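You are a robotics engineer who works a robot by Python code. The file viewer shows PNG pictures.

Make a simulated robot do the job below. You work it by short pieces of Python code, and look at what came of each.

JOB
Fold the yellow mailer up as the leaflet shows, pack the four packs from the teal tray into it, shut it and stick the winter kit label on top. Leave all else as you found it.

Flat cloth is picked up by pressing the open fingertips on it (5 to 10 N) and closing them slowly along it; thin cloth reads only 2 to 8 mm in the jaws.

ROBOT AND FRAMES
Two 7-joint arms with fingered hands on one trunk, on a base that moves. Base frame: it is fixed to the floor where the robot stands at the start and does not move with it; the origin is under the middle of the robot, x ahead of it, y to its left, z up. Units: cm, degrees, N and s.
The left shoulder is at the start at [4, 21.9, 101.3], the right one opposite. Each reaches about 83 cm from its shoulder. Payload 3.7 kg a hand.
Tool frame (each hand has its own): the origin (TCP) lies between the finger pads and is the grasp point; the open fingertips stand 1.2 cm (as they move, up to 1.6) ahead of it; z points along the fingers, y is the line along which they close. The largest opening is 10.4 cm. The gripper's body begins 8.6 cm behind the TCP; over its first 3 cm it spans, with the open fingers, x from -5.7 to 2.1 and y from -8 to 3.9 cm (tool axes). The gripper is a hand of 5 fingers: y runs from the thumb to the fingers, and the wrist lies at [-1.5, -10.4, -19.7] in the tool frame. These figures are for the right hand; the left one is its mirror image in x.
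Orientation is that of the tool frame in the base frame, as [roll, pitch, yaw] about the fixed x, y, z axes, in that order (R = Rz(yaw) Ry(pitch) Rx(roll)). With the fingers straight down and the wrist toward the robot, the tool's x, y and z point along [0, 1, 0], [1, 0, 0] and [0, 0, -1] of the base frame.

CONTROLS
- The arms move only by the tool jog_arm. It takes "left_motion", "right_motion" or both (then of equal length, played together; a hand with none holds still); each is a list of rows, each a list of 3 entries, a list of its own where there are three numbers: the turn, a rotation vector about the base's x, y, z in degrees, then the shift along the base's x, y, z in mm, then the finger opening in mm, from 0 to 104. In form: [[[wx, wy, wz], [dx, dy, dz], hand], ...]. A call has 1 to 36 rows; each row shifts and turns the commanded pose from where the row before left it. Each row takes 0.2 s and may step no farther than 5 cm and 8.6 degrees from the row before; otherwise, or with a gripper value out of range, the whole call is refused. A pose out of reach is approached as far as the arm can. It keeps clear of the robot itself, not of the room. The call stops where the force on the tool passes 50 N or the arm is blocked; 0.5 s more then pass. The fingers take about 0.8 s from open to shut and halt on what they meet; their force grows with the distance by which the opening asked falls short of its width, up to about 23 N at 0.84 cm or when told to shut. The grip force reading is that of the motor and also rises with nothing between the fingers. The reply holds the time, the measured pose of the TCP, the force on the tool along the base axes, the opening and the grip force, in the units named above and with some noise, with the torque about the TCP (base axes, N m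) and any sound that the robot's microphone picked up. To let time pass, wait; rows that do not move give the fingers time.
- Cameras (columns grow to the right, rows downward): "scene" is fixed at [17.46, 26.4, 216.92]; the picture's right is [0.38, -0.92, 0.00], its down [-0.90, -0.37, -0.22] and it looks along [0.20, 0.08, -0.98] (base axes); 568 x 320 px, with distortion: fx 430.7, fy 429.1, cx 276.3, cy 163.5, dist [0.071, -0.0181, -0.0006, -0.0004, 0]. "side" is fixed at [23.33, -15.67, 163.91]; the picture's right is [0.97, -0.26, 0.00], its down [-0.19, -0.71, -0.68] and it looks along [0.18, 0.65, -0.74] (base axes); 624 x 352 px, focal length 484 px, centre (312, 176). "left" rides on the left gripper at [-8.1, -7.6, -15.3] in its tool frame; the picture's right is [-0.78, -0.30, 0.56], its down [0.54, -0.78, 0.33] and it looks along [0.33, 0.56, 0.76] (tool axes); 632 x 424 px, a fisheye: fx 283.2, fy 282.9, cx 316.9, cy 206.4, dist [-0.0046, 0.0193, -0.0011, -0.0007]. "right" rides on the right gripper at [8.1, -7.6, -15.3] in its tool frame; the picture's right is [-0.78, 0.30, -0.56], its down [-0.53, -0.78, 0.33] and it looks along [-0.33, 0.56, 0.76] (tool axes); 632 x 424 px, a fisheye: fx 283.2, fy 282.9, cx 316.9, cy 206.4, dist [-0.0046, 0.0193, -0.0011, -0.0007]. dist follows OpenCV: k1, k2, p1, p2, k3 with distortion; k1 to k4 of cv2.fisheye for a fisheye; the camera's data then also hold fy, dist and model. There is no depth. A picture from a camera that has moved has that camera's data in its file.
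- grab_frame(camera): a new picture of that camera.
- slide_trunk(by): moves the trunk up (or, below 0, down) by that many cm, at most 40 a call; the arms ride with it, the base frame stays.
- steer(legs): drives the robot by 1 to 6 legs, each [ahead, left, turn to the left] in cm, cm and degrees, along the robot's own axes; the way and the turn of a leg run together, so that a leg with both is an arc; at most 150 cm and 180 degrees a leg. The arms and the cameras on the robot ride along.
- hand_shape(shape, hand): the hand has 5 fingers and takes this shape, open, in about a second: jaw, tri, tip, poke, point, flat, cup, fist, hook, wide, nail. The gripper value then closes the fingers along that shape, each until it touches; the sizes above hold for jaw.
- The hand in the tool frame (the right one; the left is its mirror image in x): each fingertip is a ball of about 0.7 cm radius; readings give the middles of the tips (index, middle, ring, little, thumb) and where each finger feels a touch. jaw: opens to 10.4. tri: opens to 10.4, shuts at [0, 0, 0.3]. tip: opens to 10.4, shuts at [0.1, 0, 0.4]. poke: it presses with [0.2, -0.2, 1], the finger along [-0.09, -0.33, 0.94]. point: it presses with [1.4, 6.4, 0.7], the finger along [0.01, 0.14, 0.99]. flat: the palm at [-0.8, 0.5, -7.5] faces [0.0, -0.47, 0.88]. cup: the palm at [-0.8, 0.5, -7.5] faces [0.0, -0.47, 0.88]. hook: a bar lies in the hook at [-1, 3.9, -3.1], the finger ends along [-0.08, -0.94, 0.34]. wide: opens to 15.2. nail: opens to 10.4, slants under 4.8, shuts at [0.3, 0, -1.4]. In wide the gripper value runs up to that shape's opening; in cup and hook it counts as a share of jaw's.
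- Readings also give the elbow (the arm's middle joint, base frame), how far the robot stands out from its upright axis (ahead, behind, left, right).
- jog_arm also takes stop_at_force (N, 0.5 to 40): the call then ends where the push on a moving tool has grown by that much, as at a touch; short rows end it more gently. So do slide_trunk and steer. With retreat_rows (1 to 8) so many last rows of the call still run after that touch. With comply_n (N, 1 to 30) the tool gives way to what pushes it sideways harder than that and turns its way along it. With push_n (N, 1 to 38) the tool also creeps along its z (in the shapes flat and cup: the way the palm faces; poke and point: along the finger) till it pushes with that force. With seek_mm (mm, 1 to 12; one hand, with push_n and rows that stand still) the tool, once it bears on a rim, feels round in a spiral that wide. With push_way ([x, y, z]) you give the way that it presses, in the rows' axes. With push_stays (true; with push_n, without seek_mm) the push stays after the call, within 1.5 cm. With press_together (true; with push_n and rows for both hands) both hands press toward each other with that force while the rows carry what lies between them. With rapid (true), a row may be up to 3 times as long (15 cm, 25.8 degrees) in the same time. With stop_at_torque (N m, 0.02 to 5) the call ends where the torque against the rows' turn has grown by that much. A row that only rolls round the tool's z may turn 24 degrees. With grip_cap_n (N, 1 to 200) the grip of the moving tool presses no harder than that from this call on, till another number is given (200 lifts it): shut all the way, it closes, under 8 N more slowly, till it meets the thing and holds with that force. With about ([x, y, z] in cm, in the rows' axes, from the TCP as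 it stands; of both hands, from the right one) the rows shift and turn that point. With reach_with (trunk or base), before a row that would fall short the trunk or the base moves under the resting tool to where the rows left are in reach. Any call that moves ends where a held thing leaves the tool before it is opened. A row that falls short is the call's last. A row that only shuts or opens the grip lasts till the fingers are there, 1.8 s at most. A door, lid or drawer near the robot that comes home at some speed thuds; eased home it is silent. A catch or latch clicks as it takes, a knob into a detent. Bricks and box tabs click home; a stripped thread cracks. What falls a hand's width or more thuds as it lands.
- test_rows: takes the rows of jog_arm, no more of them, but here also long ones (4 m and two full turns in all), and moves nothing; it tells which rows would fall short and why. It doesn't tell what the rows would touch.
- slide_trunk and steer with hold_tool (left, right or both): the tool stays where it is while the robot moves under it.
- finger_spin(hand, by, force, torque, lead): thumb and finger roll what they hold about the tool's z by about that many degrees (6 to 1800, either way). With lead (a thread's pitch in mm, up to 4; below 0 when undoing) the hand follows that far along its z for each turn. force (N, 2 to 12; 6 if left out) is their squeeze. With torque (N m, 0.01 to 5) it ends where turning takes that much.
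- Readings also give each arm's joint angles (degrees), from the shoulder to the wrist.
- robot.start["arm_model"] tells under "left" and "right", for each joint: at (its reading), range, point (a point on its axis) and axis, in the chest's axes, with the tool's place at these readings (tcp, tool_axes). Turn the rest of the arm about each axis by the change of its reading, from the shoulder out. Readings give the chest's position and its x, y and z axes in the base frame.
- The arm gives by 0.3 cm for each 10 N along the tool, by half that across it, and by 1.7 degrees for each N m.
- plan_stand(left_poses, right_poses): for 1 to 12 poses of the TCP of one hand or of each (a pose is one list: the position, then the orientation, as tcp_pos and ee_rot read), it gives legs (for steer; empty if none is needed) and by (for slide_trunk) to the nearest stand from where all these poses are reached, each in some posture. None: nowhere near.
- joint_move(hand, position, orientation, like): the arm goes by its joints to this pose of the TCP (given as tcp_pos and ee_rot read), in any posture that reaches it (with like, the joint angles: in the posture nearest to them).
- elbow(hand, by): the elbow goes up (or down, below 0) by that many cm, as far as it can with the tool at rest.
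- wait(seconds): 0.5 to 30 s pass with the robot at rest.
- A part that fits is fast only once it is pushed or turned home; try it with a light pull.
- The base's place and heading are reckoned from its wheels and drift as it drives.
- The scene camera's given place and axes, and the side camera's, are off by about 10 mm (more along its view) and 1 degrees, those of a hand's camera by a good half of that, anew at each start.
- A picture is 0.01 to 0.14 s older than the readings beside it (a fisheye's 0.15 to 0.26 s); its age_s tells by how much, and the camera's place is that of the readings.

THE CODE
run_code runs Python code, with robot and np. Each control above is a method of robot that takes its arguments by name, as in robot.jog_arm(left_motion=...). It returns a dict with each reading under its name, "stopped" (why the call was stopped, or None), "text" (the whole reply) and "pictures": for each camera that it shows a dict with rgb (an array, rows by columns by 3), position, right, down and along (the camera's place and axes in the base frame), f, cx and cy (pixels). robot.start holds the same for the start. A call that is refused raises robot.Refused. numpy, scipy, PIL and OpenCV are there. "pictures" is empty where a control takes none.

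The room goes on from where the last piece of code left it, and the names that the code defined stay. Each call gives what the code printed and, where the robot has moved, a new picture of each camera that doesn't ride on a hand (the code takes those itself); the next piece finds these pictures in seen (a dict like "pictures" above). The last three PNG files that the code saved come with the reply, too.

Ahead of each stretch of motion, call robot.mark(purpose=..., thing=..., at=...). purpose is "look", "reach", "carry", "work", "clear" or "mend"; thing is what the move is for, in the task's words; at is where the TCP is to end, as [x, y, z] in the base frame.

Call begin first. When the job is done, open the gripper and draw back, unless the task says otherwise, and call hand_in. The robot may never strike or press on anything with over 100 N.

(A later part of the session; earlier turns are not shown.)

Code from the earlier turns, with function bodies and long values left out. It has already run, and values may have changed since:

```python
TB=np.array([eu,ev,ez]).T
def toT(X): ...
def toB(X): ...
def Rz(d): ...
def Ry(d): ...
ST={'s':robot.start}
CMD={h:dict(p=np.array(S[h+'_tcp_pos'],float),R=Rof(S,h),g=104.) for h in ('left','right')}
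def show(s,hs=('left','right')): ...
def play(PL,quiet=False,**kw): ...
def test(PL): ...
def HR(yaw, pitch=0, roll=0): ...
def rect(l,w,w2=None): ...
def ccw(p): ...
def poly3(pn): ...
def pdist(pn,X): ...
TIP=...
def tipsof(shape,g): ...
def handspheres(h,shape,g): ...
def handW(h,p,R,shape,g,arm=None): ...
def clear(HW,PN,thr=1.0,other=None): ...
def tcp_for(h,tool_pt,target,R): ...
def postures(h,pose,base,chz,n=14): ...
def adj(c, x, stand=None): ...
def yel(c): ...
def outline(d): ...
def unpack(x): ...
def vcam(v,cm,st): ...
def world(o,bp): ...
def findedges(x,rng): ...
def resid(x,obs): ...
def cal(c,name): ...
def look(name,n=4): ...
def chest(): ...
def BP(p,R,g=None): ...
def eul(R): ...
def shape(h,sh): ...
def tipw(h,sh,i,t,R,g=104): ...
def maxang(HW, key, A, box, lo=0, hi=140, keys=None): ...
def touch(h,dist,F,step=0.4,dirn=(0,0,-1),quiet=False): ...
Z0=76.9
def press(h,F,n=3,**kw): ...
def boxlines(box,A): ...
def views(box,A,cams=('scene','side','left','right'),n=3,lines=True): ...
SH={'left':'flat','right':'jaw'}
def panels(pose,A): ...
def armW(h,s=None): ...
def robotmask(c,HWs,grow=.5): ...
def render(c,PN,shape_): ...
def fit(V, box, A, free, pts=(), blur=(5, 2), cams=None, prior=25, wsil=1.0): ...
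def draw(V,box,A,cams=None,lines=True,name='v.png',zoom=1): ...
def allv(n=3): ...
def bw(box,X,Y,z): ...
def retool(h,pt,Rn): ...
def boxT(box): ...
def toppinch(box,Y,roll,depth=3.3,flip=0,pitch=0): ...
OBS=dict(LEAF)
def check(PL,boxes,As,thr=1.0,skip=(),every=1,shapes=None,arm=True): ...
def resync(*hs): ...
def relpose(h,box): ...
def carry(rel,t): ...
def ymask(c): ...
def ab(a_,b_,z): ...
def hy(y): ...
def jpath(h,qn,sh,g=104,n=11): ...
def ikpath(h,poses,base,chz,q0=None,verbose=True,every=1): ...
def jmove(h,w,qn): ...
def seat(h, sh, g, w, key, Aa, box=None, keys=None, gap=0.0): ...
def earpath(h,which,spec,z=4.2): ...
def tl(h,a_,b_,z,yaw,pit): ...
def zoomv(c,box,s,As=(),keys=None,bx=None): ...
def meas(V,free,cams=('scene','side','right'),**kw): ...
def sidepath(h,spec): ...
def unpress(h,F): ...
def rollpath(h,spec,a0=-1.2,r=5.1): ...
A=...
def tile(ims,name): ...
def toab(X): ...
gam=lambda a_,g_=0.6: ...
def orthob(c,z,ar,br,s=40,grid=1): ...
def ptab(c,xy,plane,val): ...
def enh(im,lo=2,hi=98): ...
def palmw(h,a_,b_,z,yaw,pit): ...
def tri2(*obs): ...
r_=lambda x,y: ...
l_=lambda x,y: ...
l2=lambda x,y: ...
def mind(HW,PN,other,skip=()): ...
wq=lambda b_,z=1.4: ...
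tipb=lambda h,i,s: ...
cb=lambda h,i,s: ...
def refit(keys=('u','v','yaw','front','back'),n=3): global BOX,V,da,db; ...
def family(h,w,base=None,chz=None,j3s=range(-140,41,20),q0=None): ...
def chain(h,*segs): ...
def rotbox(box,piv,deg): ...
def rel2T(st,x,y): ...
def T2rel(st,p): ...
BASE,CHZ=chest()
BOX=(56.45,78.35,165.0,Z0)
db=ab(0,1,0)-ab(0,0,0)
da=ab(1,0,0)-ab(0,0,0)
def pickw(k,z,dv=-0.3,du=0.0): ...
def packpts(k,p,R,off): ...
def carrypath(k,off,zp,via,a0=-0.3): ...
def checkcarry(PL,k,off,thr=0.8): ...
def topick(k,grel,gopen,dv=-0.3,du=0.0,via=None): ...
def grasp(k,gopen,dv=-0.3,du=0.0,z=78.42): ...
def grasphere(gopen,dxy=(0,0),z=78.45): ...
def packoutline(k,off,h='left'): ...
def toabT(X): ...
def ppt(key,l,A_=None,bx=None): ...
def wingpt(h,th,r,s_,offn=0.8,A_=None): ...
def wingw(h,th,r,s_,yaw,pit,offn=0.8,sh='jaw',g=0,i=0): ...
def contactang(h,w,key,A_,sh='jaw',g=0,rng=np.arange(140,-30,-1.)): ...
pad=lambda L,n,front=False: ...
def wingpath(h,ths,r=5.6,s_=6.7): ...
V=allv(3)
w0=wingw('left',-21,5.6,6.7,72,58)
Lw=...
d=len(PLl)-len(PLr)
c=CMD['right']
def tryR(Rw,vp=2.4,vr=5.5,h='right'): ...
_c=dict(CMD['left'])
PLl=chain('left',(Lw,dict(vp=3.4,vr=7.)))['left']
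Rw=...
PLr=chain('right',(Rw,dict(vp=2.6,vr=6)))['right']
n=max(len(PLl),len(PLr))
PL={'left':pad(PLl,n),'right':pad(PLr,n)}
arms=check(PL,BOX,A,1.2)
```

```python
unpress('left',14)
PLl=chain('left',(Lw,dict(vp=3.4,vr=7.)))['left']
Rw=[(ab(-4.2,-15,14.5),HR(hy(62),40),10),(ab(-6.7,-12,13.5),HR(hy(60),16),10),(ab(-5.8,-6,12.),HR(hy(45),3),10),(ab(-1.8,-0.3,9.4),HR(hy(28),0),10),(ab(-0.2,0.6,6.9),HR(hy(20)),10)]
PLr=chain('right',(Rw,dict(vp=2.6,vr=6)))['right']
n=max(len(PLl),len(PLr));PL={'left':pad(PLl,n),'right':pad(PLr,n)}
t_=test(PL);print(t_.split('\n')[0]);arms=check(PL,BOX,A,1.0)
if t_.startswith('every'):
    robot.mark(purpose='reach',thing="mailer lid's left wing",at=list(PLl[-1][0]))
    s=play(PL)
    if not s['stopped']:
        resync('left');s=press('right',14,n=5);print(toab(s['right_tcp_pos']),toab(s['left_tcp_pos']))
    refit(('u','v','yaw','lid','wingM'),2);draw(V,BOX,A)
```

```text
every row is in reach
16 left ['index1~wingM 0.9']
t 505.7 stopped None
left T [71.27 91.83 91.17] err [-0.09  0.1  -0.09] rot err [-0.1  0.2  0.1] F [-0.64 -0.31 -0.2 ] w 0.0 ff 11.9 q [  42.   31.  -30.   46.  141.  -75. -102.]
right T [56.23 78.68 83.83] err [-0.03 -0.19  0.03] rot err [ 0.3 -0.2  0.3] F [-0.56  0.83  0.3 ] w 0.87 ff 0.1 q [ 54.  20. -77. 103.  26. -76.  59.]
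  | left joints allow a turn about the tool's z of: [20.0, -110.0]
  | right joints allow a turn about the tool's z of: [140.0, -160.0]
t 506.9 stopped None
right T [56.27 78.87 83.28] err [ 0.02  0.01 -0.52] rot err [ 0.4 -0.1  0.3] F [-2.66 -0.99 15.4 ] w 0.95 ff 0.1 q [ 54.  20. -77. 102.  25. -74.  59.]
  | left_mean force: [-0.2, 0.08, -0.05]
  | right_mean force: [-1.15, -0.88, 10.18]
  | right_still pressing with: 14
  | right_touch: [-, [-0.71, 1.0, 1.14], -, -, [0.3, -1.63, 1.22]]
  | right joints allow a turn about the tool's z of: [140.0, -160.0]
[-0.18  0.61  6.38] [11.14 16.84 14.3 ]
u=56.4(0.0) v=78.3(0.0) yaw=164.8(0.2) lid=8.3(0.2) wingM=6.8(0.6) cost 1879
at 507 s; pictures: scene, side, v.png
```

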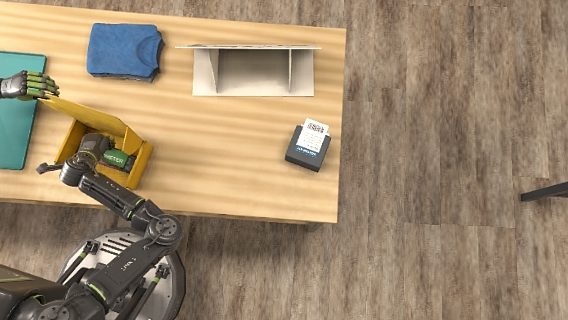

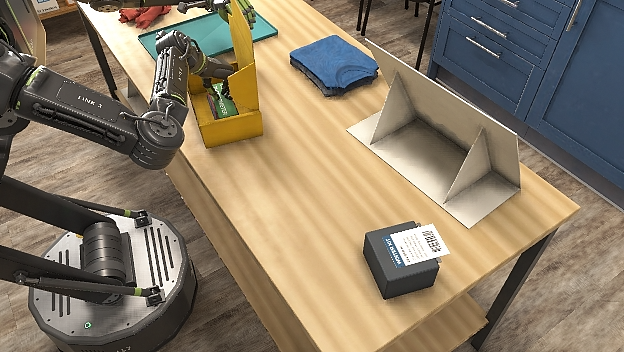

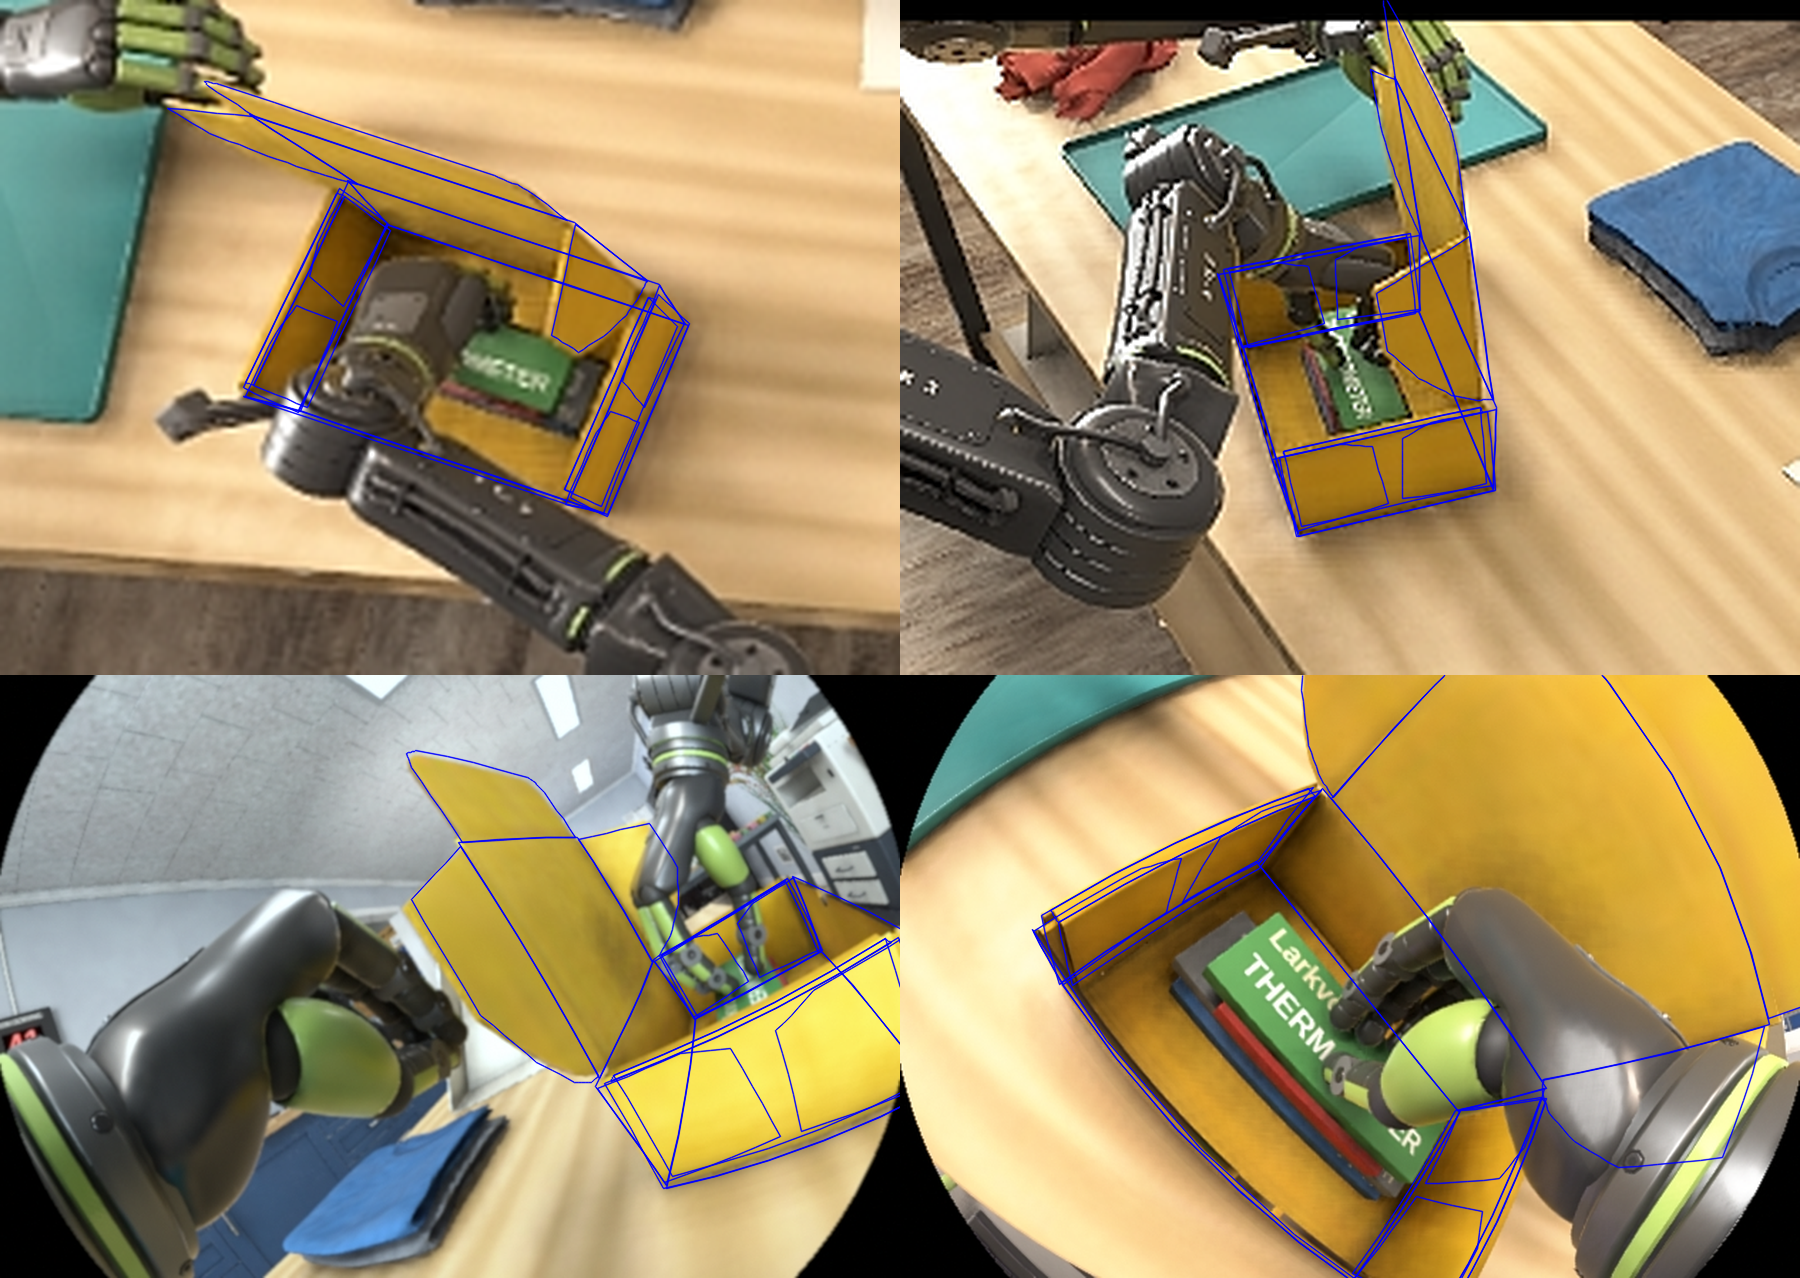

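```python
BOX=(56.36,78.25,165.1,Z0);db=ab(0,1,0)-ab(0,0,0);da=ab(1,0,0)-ab(0,0,0);A['wingM']=0
W_=[]
for th,lid,r,s_,y in((-8,8,5.6,6.7,72),(10,8,5.6,6.8,71),(30,8,5.6,6.9,69),(50,8,5.6,7.0,66),(70,8,5.6,7.2,63),(88,9,5.4,7.4,60),(103,10,5.1,7.6,57),(117,9,5.0,7.7,54),(128,8,5.0,7.7,51)):
    A2={**A,'lid':lid,'wingM':th};w=tipw('left','jaw',0,wingpt('left',th,r,s_,0.85,A2),HR(hy(-y),58),0);W_.append((*w,0))
    HW=handW('left',w[0],w[1],'jaw',0)
    if th>80: print(th,toabT(w[0]).round(2),[contactang('left',w,'wingM',{**A,'lid':l_},rng=np.arange(145,0,-1.))[:2] for l_ in(5,10)],mind(HW,panels(BOX,A2),armW('right'),('wingM',)),mind(armW('right'),{'w':panels(BOX,A2)['wingM']},None))
print(mind(armW('right'),panels(BOX,{**A,'lid':28}),None))
PL=chain('left',(W_,dict(vp=1.35,vr=5)));t_=test(PL);print(len(PL['left']),t_.split('\n')[0])
```

```text
88 [ 2.9  12.95 14.67] [(np.float64(87.0), np.str_('index3')), (np.float64(87.0), np.str_('index3'))] [(3.1, 'lid~ring3'), (5.1, 'topM~thumb3'), (5.1, 'sideM~thumb3')] [(7.8, 'w~palm')]
103 [ 2.92 11.6  14.79] [(np.float64(101.0), np.str_('index3')), (np.float64(102.0), np.str_('index3'))] [(2.3, 'lid~ring3'), (4.5, 'tuck~ring1'), (5.0, 'topM~thumb3')] [(6.0, 'w~palm')]
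117 [ 3.32 10.41 15.  ] [(np.float64(113.0), np.str_('index3')), (np.float64(117.0), np.str_('index3'))] [(1.6, 'lid~ring3'), (3.7, 'tuck~ring1'), (5.1, 'topM~thumb2')] [(4.4, 'w~palm')]
128 [ 3.78  9.52 15.1 ] [(np.float64(124.0), np.str_('index3')), (np.float64(129.0), np.str_('index3'))] [(1.3, 'lid~ring3'), (3.2, 'tuck~ring1'), (5.1, 'index3~O.palm')] [(3.4, 'w~palm')]
[(1.5, 'lid~palm'), (3.7, 'back~ring1'), (4.2, 'front~thumb1')]
12 every row is in reach
at 507 s; pictures: scene, side
```

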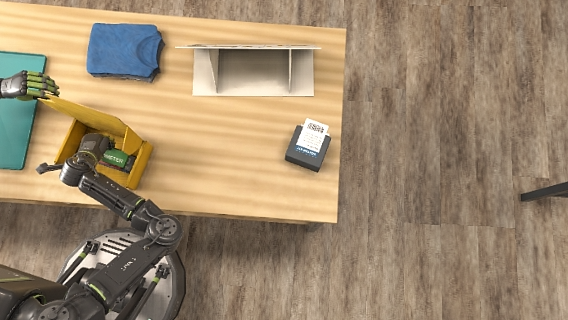

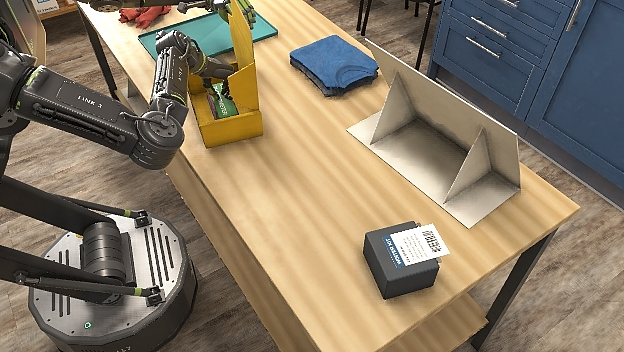

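```python
robot.mark(purpose='work',thing="mailer lid's left wing",at=list(PL['left'][-1][0]))
s=play(PL);show(s,['right']);V=allv(2);A2={**A,'wingM':128,'lid':10};_,A2=fit(V,BOX,A2,['lid'])
As=[{**A2,'wingM':t} for t in(120,130)]
tile([zoomv(V['scene'],(40,80,120,160),9,As,['wingM']),zoomv(V['left'],(230,90,430,300),3.4,As,['wingM']),zoomv(V['right'],(220,0,450,200),3,As,['wingM'])],'a.png')
```

```text
t 509.8 stopped None
left T [62.3  86.61 92.18] err [-0.16  0.13  0.18] rot err [-0.3  0.   0.2] F [-0.99  2.66 -0.3 ] w 0.0 ff 11.6 q [ 10.  36. -23.  99. 132. -28. -93.]
  | right_still pressing with: 14
  | right_touch: [-, -, -, -, [0.3, -1.55, 1.19]]
  | left joints allow a turn about the tool's z of: [290.0, -70.0]
t 509.8 stopped None
right T [56.3  78.89 83.3 ] err [0.03 0.01 0.02] rot err [ 0.4 -0.1  0.3] F [-1.76 -2.04 15.6 ] w 0.96 ff 0.0 q [ 54.  20. -77. 102.  26. -74.  59.]
  | right_still pressing with: 14
  | right_touch: [-, -, -, -, [0.3, -1.55, 1.19]]
  | left joints allow a turn about the tool's z of: [290.0, -70.0]
lid=8.2(0.2) cost 2965
at 510 s; pictures: scene, side
```

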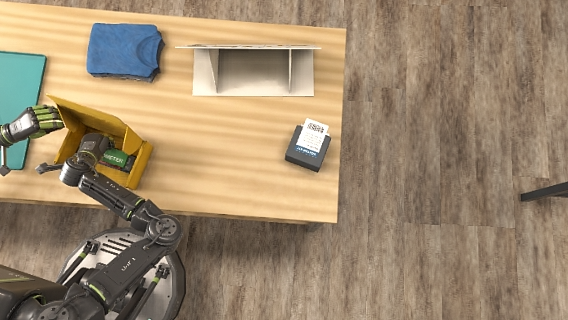

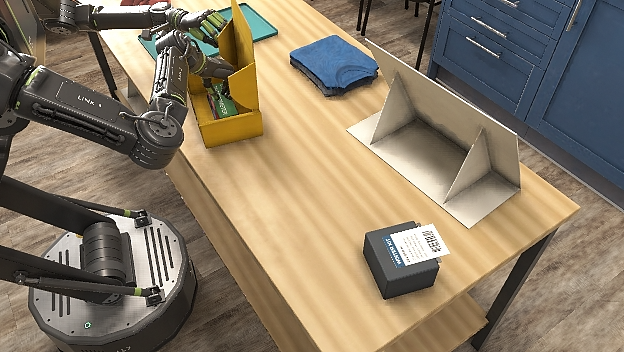

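View /workdir/runs/start0/a.png

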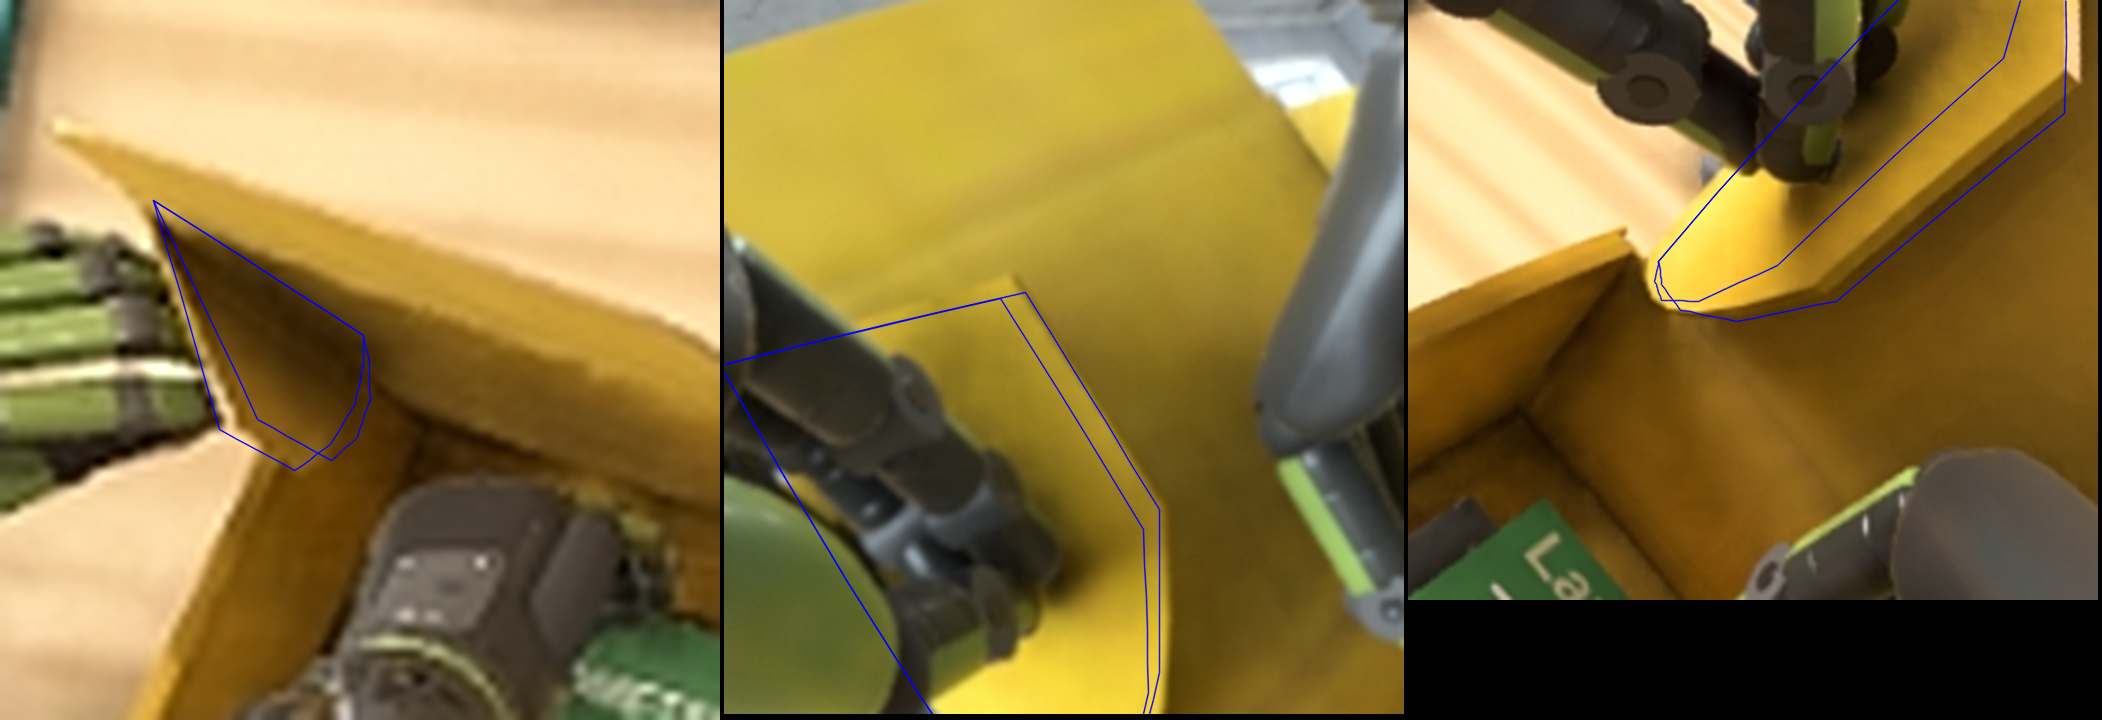

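```python
S_,N=handspheres('left','flat',104)
for yaw in(-25,-40):
    X=S_[:,:3]@HR(yaw,28).T
    print(yaw)
    for n in dict.fromkeys(N):
        m=N==n;print('  ',n,X[m][0].round(1),X[m][-1].round(1),S_[m,3].round(2)[[0,-1]],m.sum())
```

```text
-25
   index1 [-1.8 -0.3  7.1] [ 2.  -2.   6.8] [1.  0.9] 8
   index2 [ 2.  -2.   6.8] [ 4.3 -3.1  6.5] [0.9 0.8] 6
   index3 [ 4.3 -3.1  6.5] [ 6.1 -3.9  6.2] [0.78 0.7 ] 5
   middle1 [-0.8  1.6  7.7] [ 3.5 -0.5  7.3] [1.  0.9] 9
   middle2 [ 3.5 -0.5  7.3] [ 6.2 -1.7  7. ] [0.9 0.8] 7
   middle3 [ 6.2 -1.7  7. ] [ 8.1 -2.6  6.8] [0.78 0.7 ] 6
   ring1 [-0.2  3.4  7.5] [3.9 1.7 7.2] [1.  0.9] 9
   ring2 [3.9 1.7 7.2] [6.4 0.7 6.9] [0.9 0.8] 6
   ring3 [6.4 0.7 6.9] [ 8.2 -0.1  6.7] [0.78 0.7 ] 5
   little1 [-0.1  5.2  7.4] [3.3 4.  7.7] [1.  0.9] 7
   little2 [3.3 4.  7.7] [5.3 3.3 7.1] [0.9 0.8] 5
   little3 [5.3 3.3 7.1] [6.7 2.9 6.3] [0.78 0.7 ] 5
   thumb1 [-5.5  2.2  6.2] [-2.4 -1.2  6.4] [1.7  1.15] 7
   thumb2 [-2.4 -1.2  6.4] [-0.5 -3.3  6.6] [1.  0.8] 6
   thumb3 [-0.5 -3.3  6.6] [ 0.9 -4.8  6.8] [0.78 0.7 ] 5
   palm [-7.3  3.2  7.8] [-0.6  4.9  7.5] [2.1 1.6] 27
   wrist [-8.7  5.7  8.7] [-16.5   8.2  12.5] [3.3 4.8] 5
   cam [-17.5  -1.3  10.6] [-17.2  -0.8  10.6] [2.2 1. ] 13
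-40
   index1 [-1.8  0.2  7.1] [ 1.4 -2.5  6.8] [1.  0.9] 8
   index2 [ 1.4 -2.5  6.8] [ 3.4 -4.2  6.5] [0.9 0.8] 6
   index3 [ 3.4 -4.2  6.5] [ 4.8 -5.4  6.2] [0.78 0.7 ] 5
   middle1 [-0.3  1.7  7.7] [ 3.3 -1.4  7.3] [1.  0.9] 9
   middle2 [ 3.3 -1.4  7.3] [ 5.5 -3.3  7. ] [0.9 0.8] 7
   middle3 [ 5.5 -3.3  7. ] [ 7.2 -4.7  6.8] [0.78 0.7 ] 6
   ring1 [0.7 3.3 7.5] [4.2 0.7 7.2] [1.  0.9] 9
   ring2 [4.2 0.7 7.2] [ 6.3 -1.   6.9] [0.9 0.8] 6
   ring3 [ 6.3 -1.   6.9] [ 7.9 -2.2  6.7] [0.78 0.7 ] 5
   little1 [1.2 5.1 7.4] [4.2 3.1 7.7] [1.  0.9] 7
   little2 [4.2 3.1 7.7] [6.  1.9 7.1] [0.9 0.8] 5
   little3 [6.  1.9 7.1] [7.2 1.  6.3] [0.78 0.7 ] 5
   thumb1 [-4.7  3.6  6.2] [-2.6 -0.5  6.4] [1.7  1.15] 7
   thumb2 [-2.6 -0.5  6.4] [-1.3 -3.   6.6] [1.  0.8] 6
   thumb3 [-1.3 -3.   6.6] [-0.4 -4.9  6.8] [0.78 0.7 ] 5
   palm [-6.2  5.   7.8] [0.7 4.9 7.5] [2.1 1.6] 27
   wrist [-6.9  7.8  8.7] [-13.8  12.2  12.5] [3.3 4.8] 5
   cam [-17.2   3.2  10.6] [-16.8   3.7  10.6] [2.2 1. ] 13
at 510 s; pictures: none, as the robot has not moved
```

```python
A['wingM']=87
def Rf(yaw,dn): return Rz(hy(0))@Ry(dn)@HR(yaw,28)      # flat hand, finger plane pitched down by dn about the box's b axis
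def LA(al,th): return {**A,'lid':al+90-A['back'],'tuck':th}
def tuckpt(al,th,r,b_,offn): 
    X=ppt('tuck',[r,0,-offn],LA(al,th));return X+db*b_
def tuckw(al,th,yaw,dn,b_,over=2.4,r=None):
    R=Rf(yaw,dn)
    if r is None:   # edge under the fingers, 'over' behind the middle tip
        Rl=Rz(hy(0))@Ry(dn);tip=tuckpt(al,th,7.5,b_,0.1*np.sin(np.radians(min(90,al+th))))+Rl@[over,0,0.8]
    else: tip=tuckpt(al,th,r,b_,0.82)
    return tipw('left','flat',1,tip,R)
seq=[(2.5,0,20,None),(13,4,20,None),(16,30,15,None),(19,55,8,None),(22,72,3,None),(30,82,5,5.0),(45,90,15,4.8),(58,96,22,4.6),(68,95,28,4.5)]
for yaw,b_ in((-30,-3),(-40,-3),(-30,-6)):
    ws=[tuckw(al,th,yaw,dn,b_,r=r) for al,th,dn,r in seq];print(yaw,b_)
    ik=ikpath('left',ws,BASE,CHZ,[30,40,-50,120,60,-30,0],False)
    for q_,w,k in zip(seq,ws,ik): print('  ',q_[:2],toabT(w[0]+w[1]@(TIP['flat'][1]*[-1,1,1])).round(1),k[0].round(),np.round(k[1],1),'elbow',toabT(k[2][3]).round(),'wrist',toabT(k[2][5]).round())
print('shoulder',toabT(ik[0][2][1]))
```

```text
-30 -3
   (2.5, 0) [10.  -3.  30.1] [ 57.  30. -48. 119.  47. -82.  43.] [0. 0.] elbow [-19.  34.  28.] wrist [-10.  11.  43.]
   (13, 4) [ 5.5 -3.  29.5] [ 54.  31. -49. 129.  45. -86.  49.] [0. 0.] elbow [-20.  35.  27.] wrist [-14.  11.  43.]
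   (16, 30) [ 1.6 -3.  27.6] [ 47.  34. -53. 138.  33. -84.  53.] [0. 0.] elbow [-22.  36.  25.] wrist [-19.  11.  39.]
   (19, 55) [-1.1 -3.  24.5] [ 37.  37. -60. 143.  13. -77.  53.] [0. 0.] elbow [-26.  38.  22.] wrist [-23.  11.  33.]
   (22, 72) [-2.1 -3.  21.9] [ 29.  39. -65. 141.  -2. -69.  54.] [0. 0.] elbow [-30.  38.  20.] wrist [-25.  11.  29.]
   (30, 82) [-3.9 -3.  19.6] [ 25.  40. -66. 142.  -6. -69.  55.] [0. 0.] elbow [-31.  39.  19.] wrist [-26.  11.  27.]
   (45, 90) [-6.  -3.  15.6] [ 24.  40. -67. 142.   2. -72.  57.] [0. 0.] elbow [-32.  39.  19.] wrist [-27.  11.  27.]
   (58, 96) [-6.8 -3.  12. ] [ 24.  40. -67. 140.   8. -71.  58.] [0. 0.] elbow [-32.  39.  19.] wrist [-26.  11.  26.]
   (68, 95) [-7.4 -3.   9.4] [ 24.  40. -66. 137.  14. -71.  58.] [0. 0.] elbow [-32.  39.  19.] wrist [-25.  11.  25.]
-40 -3
   (2.5, 0) [10.  -3.  30.1] [ 57.  36. -48. 115.  60. -70.  31.] [0. 0.] elbow [-20.  37.  29.] wrist [-7. 15. 42.]
   (13, 4) [ 5.5 -3.  29.5] [ 54.  39. -47. 125.  57. -71.  37.] [0. 0.] elbow [-22.  39.  28.] wrist [-12.  15.  42.]
   (16, 30) [ 1.6 -3.  27.6] [ 46.  42. -49. 135.  45. -69.  41.] [0. 0.] elbow [-25.  40.  26.] wrist [-17.  15.  38.]
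   (19, 55) [-1.1 -3.  24.5] [ 34.  45. -52. 140.  27. -61.  41.] [0. 0.] elbow [-29.  41.  23.] wrist [-20.  15.  33.]
   (22, 72) [-2.1 -3.  21.9] [ 25.  45. -54. 139.  14. -54.  40.] [0. 0.] elbow [-32.  41.  21.] wrist [-22.  15.  29.]
   (30, 82) [-3.9 -3.  19.6] [ 20.  46. -55. 139.  11. -53.  41.] [0. 0.] elbow [-34.  41.  21.] wrist [-24.  15.  27.]
   (45, 90) [-6.  -3.  15.6] [ 20.  47. -57. 139.  17. -56.  43.] [0. 0.] elbow [-34.  42.  21.] wrist [-24.  15.  26.]
   (58, 96) [-6.8 -3.  12. ] [ 19.  47. -58. 136.  22. -55.  43.] [0. 0.] elbow [-34.  42.  21.] wrist [-24.  15.  25.]
   (68, 95) [-7.4 -3.   9.4] [ 20.  46. -59. 134.  28. -55.  43.] [0. 0.] elbow [-34.  42.  21.] wrist [-23.  15.  24.]
-30 -6
   (2.5, 0) [10.  -6.  30.1] [ 58.  24. -50. 117.  44. -84.  45.] [0. 0.] elbow [-17.  31.  28.] wrist [-10.   8.  43.]
   (13, 4) [ 5.5 -6.  29.5] [ 55.  25. -51. 127.  41. -88.  51.] [0. 0.] elbow [-18.  32.  26.] wrist [-14.   8.  43.]
   (16, 30) [ 1.6 -6.  27.6] [ 49.  28. -56. 136.  29. -88.  54.] [0. 0.] elbow [-21.  33.  24.] wrist [-19.   8.  39.]
   (19, 55) [-1.1 -6.  24.5] [ 40.  31. -64. 140.  10. -81.  55.] [0. 0.] elbow [-24.  34.  21.] wrist [-23.   8.  33.]
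   (22, 72) [-2.1 -6.  21.9] [ 33.  33. -70. 139.  -5. -74.  56.] [0. 0.] elbow [-27.  36.  19.] wrist [-25.   8.  29.]
   (30, 82) [-3.9 -6.  19.6] [ 30.  34. -72. 139.  -8. -74.  57.] [0. 0.] elbow [-29.  36.  19.] wrist [-26.   8.  27.]
   (45, 90) [-6.  -6.  15.6] [ 28.  33. -71. 139.   0. -76.  59.] [0. 0.] elbow [-29.  36.  18.] wrist [-27.   8.  27.]
   (58, 96) [-6.8 -6.  12. ] [ 27.  34. -71. 137.   6. -75.  60.] [0. 0.] elbow [-30.  36.  18.] wrist [-26.   8.  26.]
   (68, 95) [-7.4 -6.   9.4] [ 27.  34. -70. 135.  12. -74.  60.] [0. 0.] elbow [-30.  36.  18.] wrist [-25.   8.  25.]
shoulder [-43.01  19.72  42.11]
at 510 s; pictures: none, as the robot has not moved
```

```python
def backw(b_,z,yaw,pit,gap=0.15,roll=0):
    R=HR(hy(yaw),pit,roll);w=tipw('right','jaw',0,ab(12,b_,z),R,0);PN=panels(BOX,A)
    for i in range(60):
        X,r,N=handW('right',w[0],R,'jaw',0);d=np.min([pdist(PN[k],X)-r for k in('back','sideP','topP')],0)
        if abs(d.min()-gap)<.02: break
        w=(w[0]-da*(d.min()-gap)*.8,R)
    return w,N[d.argmin()],toabT(X[d.argmin()])
for b_,z,yaw,pit,roll in((-9.5,4.5,75,45,0),(-10,4.5,80,45,0),(-9.5,4.5,70,35,0),(-10,5,70,45,0),(-9.5,5,60,35,0),(-10.3,4.5,75,50,0),(-9.5,4.5,75,40,-15)):
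    w,n_,P_=backw(b_,z,yaw,pit,roll=roll);k=ikpath('right',[w],BASE,CHZ,[43,26,-30,43,137,-74,-102],False)[0];HW=handW('right',w[0],w[1],'jaw',0,k[2])
    print((b_,z,yaw,pit,roll),n_,P_.round(1),'tip',toabT(w[0]+w[1]@TIP['shut'][0]).round(1),k[0].round(),np.round(k[1],1))
    print('     ',[mind(HW,{k_:v for k_,v in panels(BOX,LA(al,0)).items() if k_ in('lid','wingP')},None)[0] for al in(2,15,30)],clear(HW,OBS,2.5))
```

```text
(-9.5, 4.5, 75, 45, 0) index2 [  9.6 -10.1   8.1] tip [ 9.9 -9.5  4.5] [  42.   20.  -38.   41.  128.  -66. -105.] [0. 0.]
      [(-0.2, 'lid~index1'), (0.0, 'lid~index1'), (0.2, 'lid~index2')] []
(-10, 4.5, 80, 45, 0) index2 [  9.6 -10.6   8.1] tip [  9.9 -10.    4.5] [  48.   16.  -39.   27.  128.  -76. -110.] [0. 0.]
      [(0.0, 'lid~index1'), (0.2, 'lid~index2'), (0.2, 'lid~index2')] []
(-9.5, 4.5, 70, 35, 0) index2 [ 9.6 -9.5  8.2] tip [ 9.7 -9.5  4.5] [ 40.  27. -44.  59. 119. -52. -88.] [0. 0.]
      [(-0.6, 'lid~index1'), (-0.1, 'lid~index1'), (0.2, 'lid~index2')] []
(-10, 5, 70, 45, 0) index2 [  9.5 -10.4   8.1] tip [  9.8 -10.    5. ] [  37.   24.  -37.   51.  128.  -58. -100.] [0. 0.]
      [(-0.2, 'lid~index1'), (0.1, 'lid~index1'), (0.2, 'lid~index2')] []
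(-9.5, 5, 60, 35, 0) thumb2 [  8.9 -12.6   4.9] tip [10.  -9.5  5. ] [ 36.  31. -45.  71. 115. -36. -77.] [0. 0.]
      [(-0.7, 'lid~index1'), (-0.1, 'lid~index1'), (0.6, 'lid~index2')] []
(-10.3, 4.5, 75, 50, 0) index2 [  9.6 -11.2   8. ] tip [ 10.  -10.3   4.5] [  44.   17.  -35.   31.  131.  -73. -111.] [0. 0.]
      [(0.1, 'lid~index1'), (0.2, 'lid~index2'), (0.2, 'lid~index2')] []
(-9.5, 4.5, 75, 40, -15) index1 [ 9.5 -9.6  8.5] tip [10.8 -9.5  4.5] [  39.   23.  -39.   53.  122.  -57. -110.] [0. 0.]
      [(-0.7, 'lid~index1'), (-0.4, 'lid~index1'), (-0.0, 'lid~index1')] []
at 510 s; pictures: none, as the robot has not moved
```

```python
wb,n_,P_=backw(-9.5,4.5,72,42,roll=8);print(n_,P_.round(1),toabT(wb[0]).round(2))
k=ikpath('right',[wb],BASE,CHZ,[43,26,-30,43,137,-74,-102],False)[0];print(k[0].round(),[mind(handW('right',wb[0],wb[1],'jaw',0,k[2]),{k_:v for k_,v in panels(BOX,LA(al,0)).items() if k_ in('lid','wingP')},None)[0] for al in(2,15,30)])
wpush=tipw('left','jaw',0,wingpt('left',132.5,5.0,7.7,0.85,{**A,'lid':8}),HR(hy(-50),58),0)
tj=lambda a_,b_,z,y,p_:(*tipw('left','jaw',0,ab(a_,b_,z),HR(hy(-y),p_),0),0)
L1=chain('left',([(*wpush,0)],dict(vp=0.5)),([tj(3.2,11.2,15.5,53,57),tj(2.2,14.2,15.8,58,54)],dict(vp=1.9,vr=5)))['left']
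_cl=dict(CMD['left']);_cr=dict(CMD['right']);CMD['left'].update(p=L1[-1][0],R=L1[-1][1]);unpress('right',14)
wsh=(ab(-1.0,17.5,24.0),Rf(-52,18))
L2=chain('left',([(ab(1.0,17,18),HR(hy(-64),40),0),(ab(0,18,21.5),HR(hy(-61),24),0),(*wsh,0)],dict(vp=2.0,vr=4.5)))['left']
qb=toabT(wb[0])
Rw=[(ab(-0.4,0.5,7.8),HR(hy(21),0),10),(ab(-2.0,-0.6,9.8),HR(hy(30),0),10),(ab(-5.8,-6,12.),HR(hy(46),3),5),(ab(-6.0,-13,13),HR(hy(60),14),0),(ab(-1,-19,11.5),HR(hy(68),28),0),(ab(7,-17.5,7.8),HR(hy(72),39,5),0),(ab(qb[0]+1.0,-13.5,qb[2]+.4),wb[1],0),(wb[0]+0.8*da,wb[1],0)]
R2=chain('right',(Rw,dict(vp=3.3,vr=7)))['right'];print(len(L1),len(L2),len(R2))
CMD['left'].update(_cl)
c=CMD['right'];n=max(len(L2),len(R2));PL={'left':L1+pad(L2,n),'right':[(c['p'],c['R'],c['g'])]*len(L1)+pad(R2,n)}
print(test(PL));arms=check(PL,BOX,A,1.0);print([arms[h][-1][0].round() for h in arms])
print(mind(handW('left',wsh[0],wsh[1],'flat',104),panels(BOX,A),None))
CMD['right'].update(_cr)
```

```text
index2 [  9.6 -10.1   8.1] [  9.7  -10.43   4.25]
[ 41.  22. -40.  46. 127. -62. -93.] [(-0.1, 'lid~index1'), (0.1, 'lid~index1'), (0.2, 'lid~index2')]
6 13 16
every row is in reach
left fingertips at the last pose, as now bent (base frame): [[25.7, 108.8, 100.9], [26.9, 110.0, 100.5], [28.0, 111.3, 100.4], [29.3, 112.6, 101.2], [25.7, 109.8, 100.7]]
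right fingertips at the last pose, as now bent (base frame): [[38.9, 83.7, 81.7], [40.5, 83.3, 81.5], [42.1, 82.7, 81.6], [43.5, 81.6, 82.4], [38.8, 81.7, 80.1]]
0 left ['little3~lid 1.0', 'middle1~wingM -0.9']
1 left ['middle1~wingM -0.9']
2 left ['index2~wingM -0.9']
3 left ['index3~wingM -0.0']
21 right ['thumb2~back 0.9', 'index1~lid 0.6', 'thumb2~beP 0.9', 'index1~wingP 0.6']
[array([ 48.,  65., -43., 109., 103., -53., -15.]), array([ 45.,  23., -48.,  42., 134., -61., -96.])]
[(0.5, 'tuck~middle3'), (5.2, 'lid~middle3'), (5.5, 'wingM~middle3')]
at 510 s; pictures: scene, side
```

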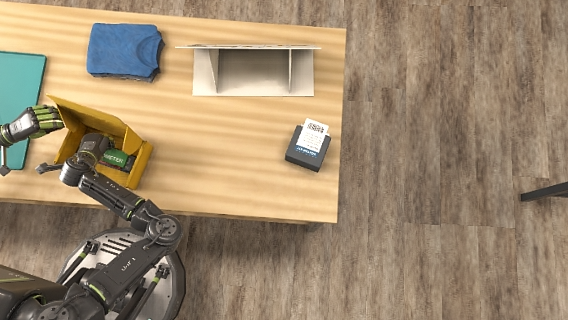

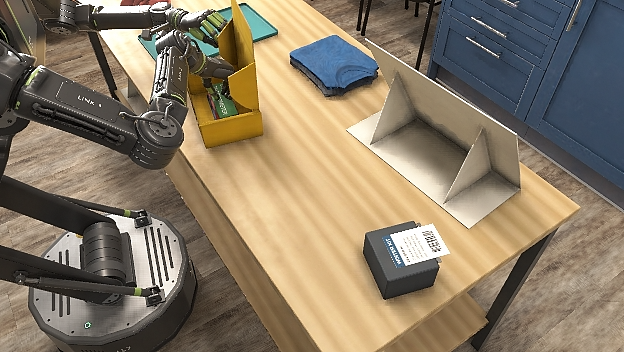

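```python
s=play({'left':L1[:2]},quiet=True)
robot.mark(purpose='clear',thing="mailer lid's left wing",at=list(L1[-1][0]))
s=play({'left':L1[2:]});V=allv(3);_,A2=fit(V,BOX,A,['lid','wingM']);A['lid']=A2['lid']
As=[{**A,'wingM':t} for t in(80,90,100)]
tile([zoomv(V['scene'],(30,80,110,160),9,As,['wingM']),zoomv(V['left'],(230,90,430,300),3.4,As,['wingM']),zoomv(V['right'],(220,0,400,150),3.6,As,['wingM'])],'c.png')
```

```text
t 512.6 stopped None
left T [62.46 92.15 92.36] err [-0.04 -0.14 -0.01] rot err [-0.2 -0.1 -0.1] F [ 0.1   0.92 -0.1 ] w 0.0 ff 12.2 q [ 12.  44. -20.  94. 137. -41. -90.]
  | right_still pressing with: 14
  | right_touch: [-, -, -, -, [0.39, -1.56, 1.18]]
  | left joints allow a turn about the tool's z of: [140.0, -70.0]
lid=8.7(0.2) wingM=85.1(0.7) cost 2176
at 513 s; pictures: scene, side
```

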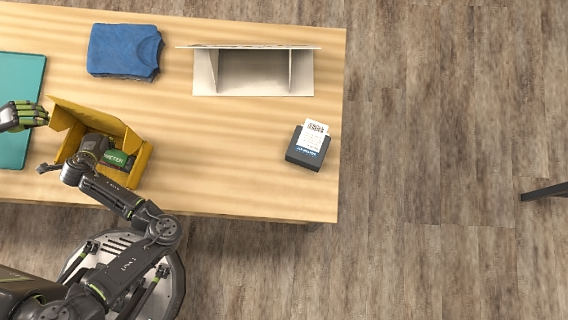

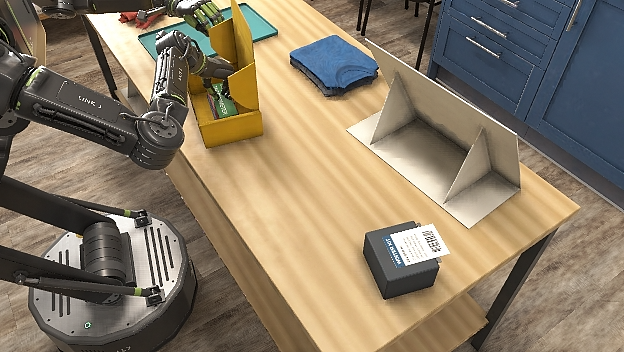

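View /workdir/runs/start0/c.png

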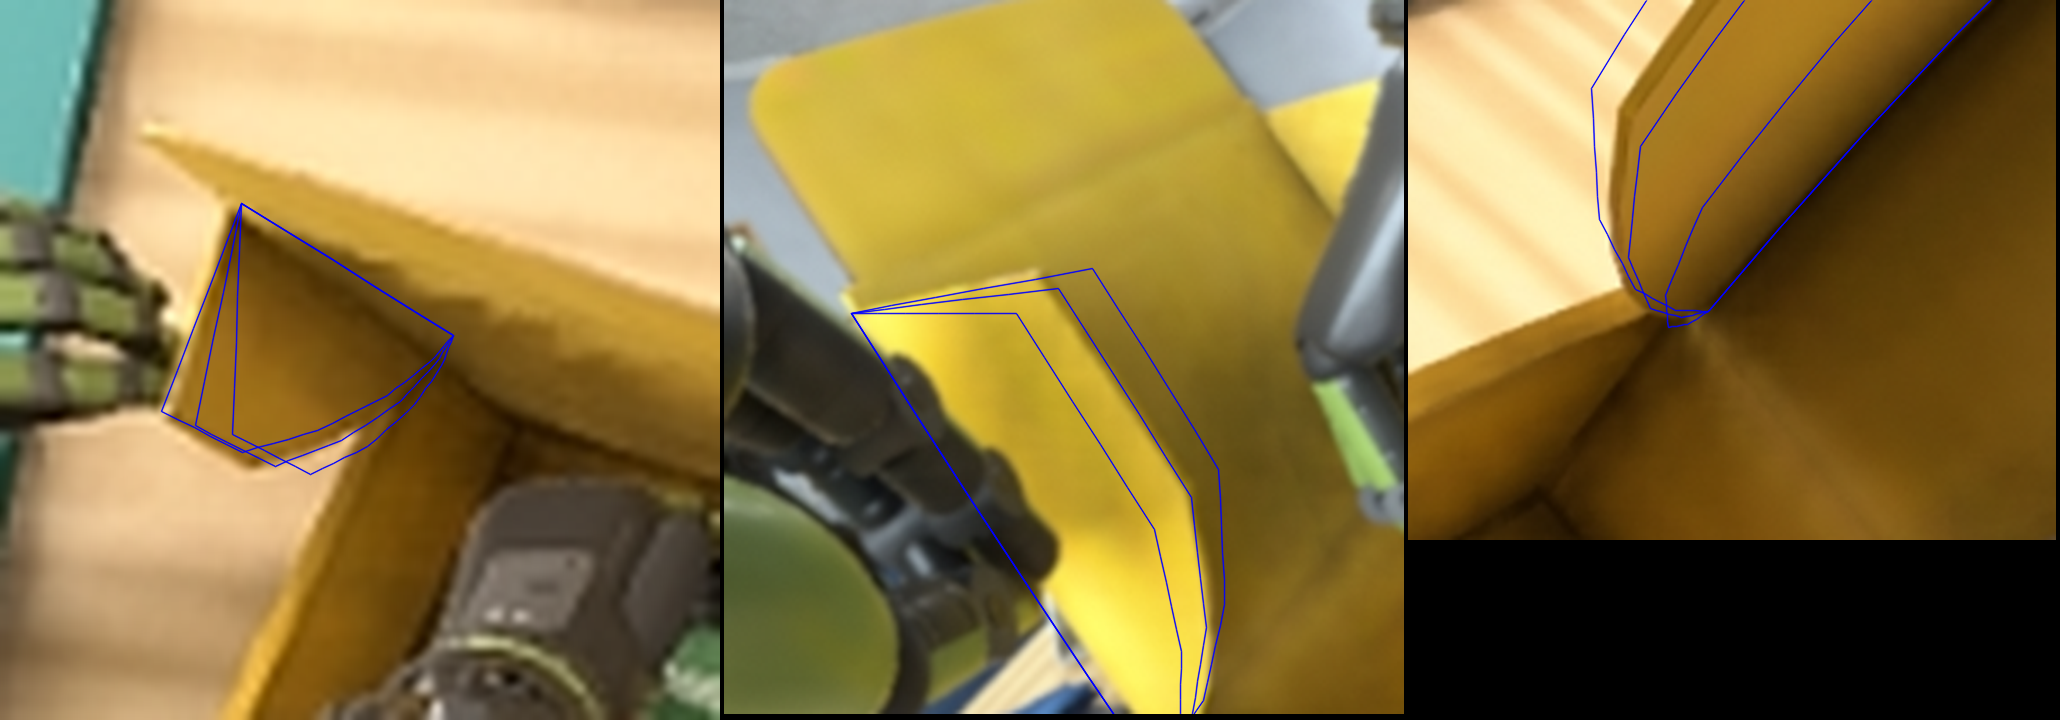

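```python
A['wingM']=86.5
unpress('right',14)
wsh=(ab(-2.5,18.5,25.3),Rf(-50,18))
L2=chain('left',([(ab(1.0,17,18),HR(hy(-64),40),0),(ab(-0.5,18.3,22),HR(hy(-61),24),0),(*wsh,0)],dict(vp=2.0,vr=4.2)))['left']
R2=chain('right',(Rw,dict(vp=3.3,vr=7)))['right'];n=max(len(L2),len(R2));PL={'left':pad(L2,n),'right':pad(R2,n)}
t_=test(PL);print(t_.split('\n')[0]);arms=check(PL,BOX,A,1.0);print(mind(handW('left',wsh[0],wsh[1],'flat',104),panels(BOX,A),None))
if t_.startswith('every'):
    robot.mark(purpose='reach',thing="mailer's tuck flap",at=list(toB(tuckw(2.5,0,-42,20,-3)[0])))
    s=play(PL)
    if not s['stopped']:
        resync('right');s=shape('left','flat');SH['left']='flat';CMD['left']['g']=104
    refit(('u','v','yaw','front','back','lid','tuck'),3);draw(V,BOX,A)
```

```text
every row is in reach
15 right ['thumb2~back 0.9', 'index1~lid 0.6', 'thumb2~beP 0.9', 'index1~wingP 0.6']
[(2.4, 'tuck~middle3'), (6.8, 'lid~middle3'), (7.1, 'wingM~middle3')]
t 516.4 stopped None
left T [ 58.75  96.69 102.26] err [ 0.05 -0.08  0.06] rot err [-0.1 -0.1  0.1] F [ 0.5  -0.38  0.4 ] w 0.0 ff 11.8 q [ 49.  70. -44. 114. 103. -51. -11.]
right T [63.7  65.28 81.13] err [-0.12 -0.2  -0.02] rot err [ 0.1 -0.1  0.1] F [ 0.57 -0.19 -0.3 ] w 0.01 ff 22.7 q [ 45.  24. -49.  44. 137. -60. -97.]
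  | left joints allow a turn about the tool's z of: [170.0, -200.0]
  | right joints allow a turn about the tool's z of: [80.0, -10.0]
[[-1.22, 9.19, -1.98], [1.14, 10.37, -1.57], [3.27, 9.3, -1.85], [5.66, 7.02, -3.15], [-4.54, 5.28, -4.5]] 9.59
u=56.5(0.0) v=78.3(0.0) yaw=165.3(0.2) front=84.1(0.6) back=91.5(0.4) lid=-2.6(0.8) tuck=3.4(1.2) cost 1656
at 518 s; pictures: scene, side, v.png
```

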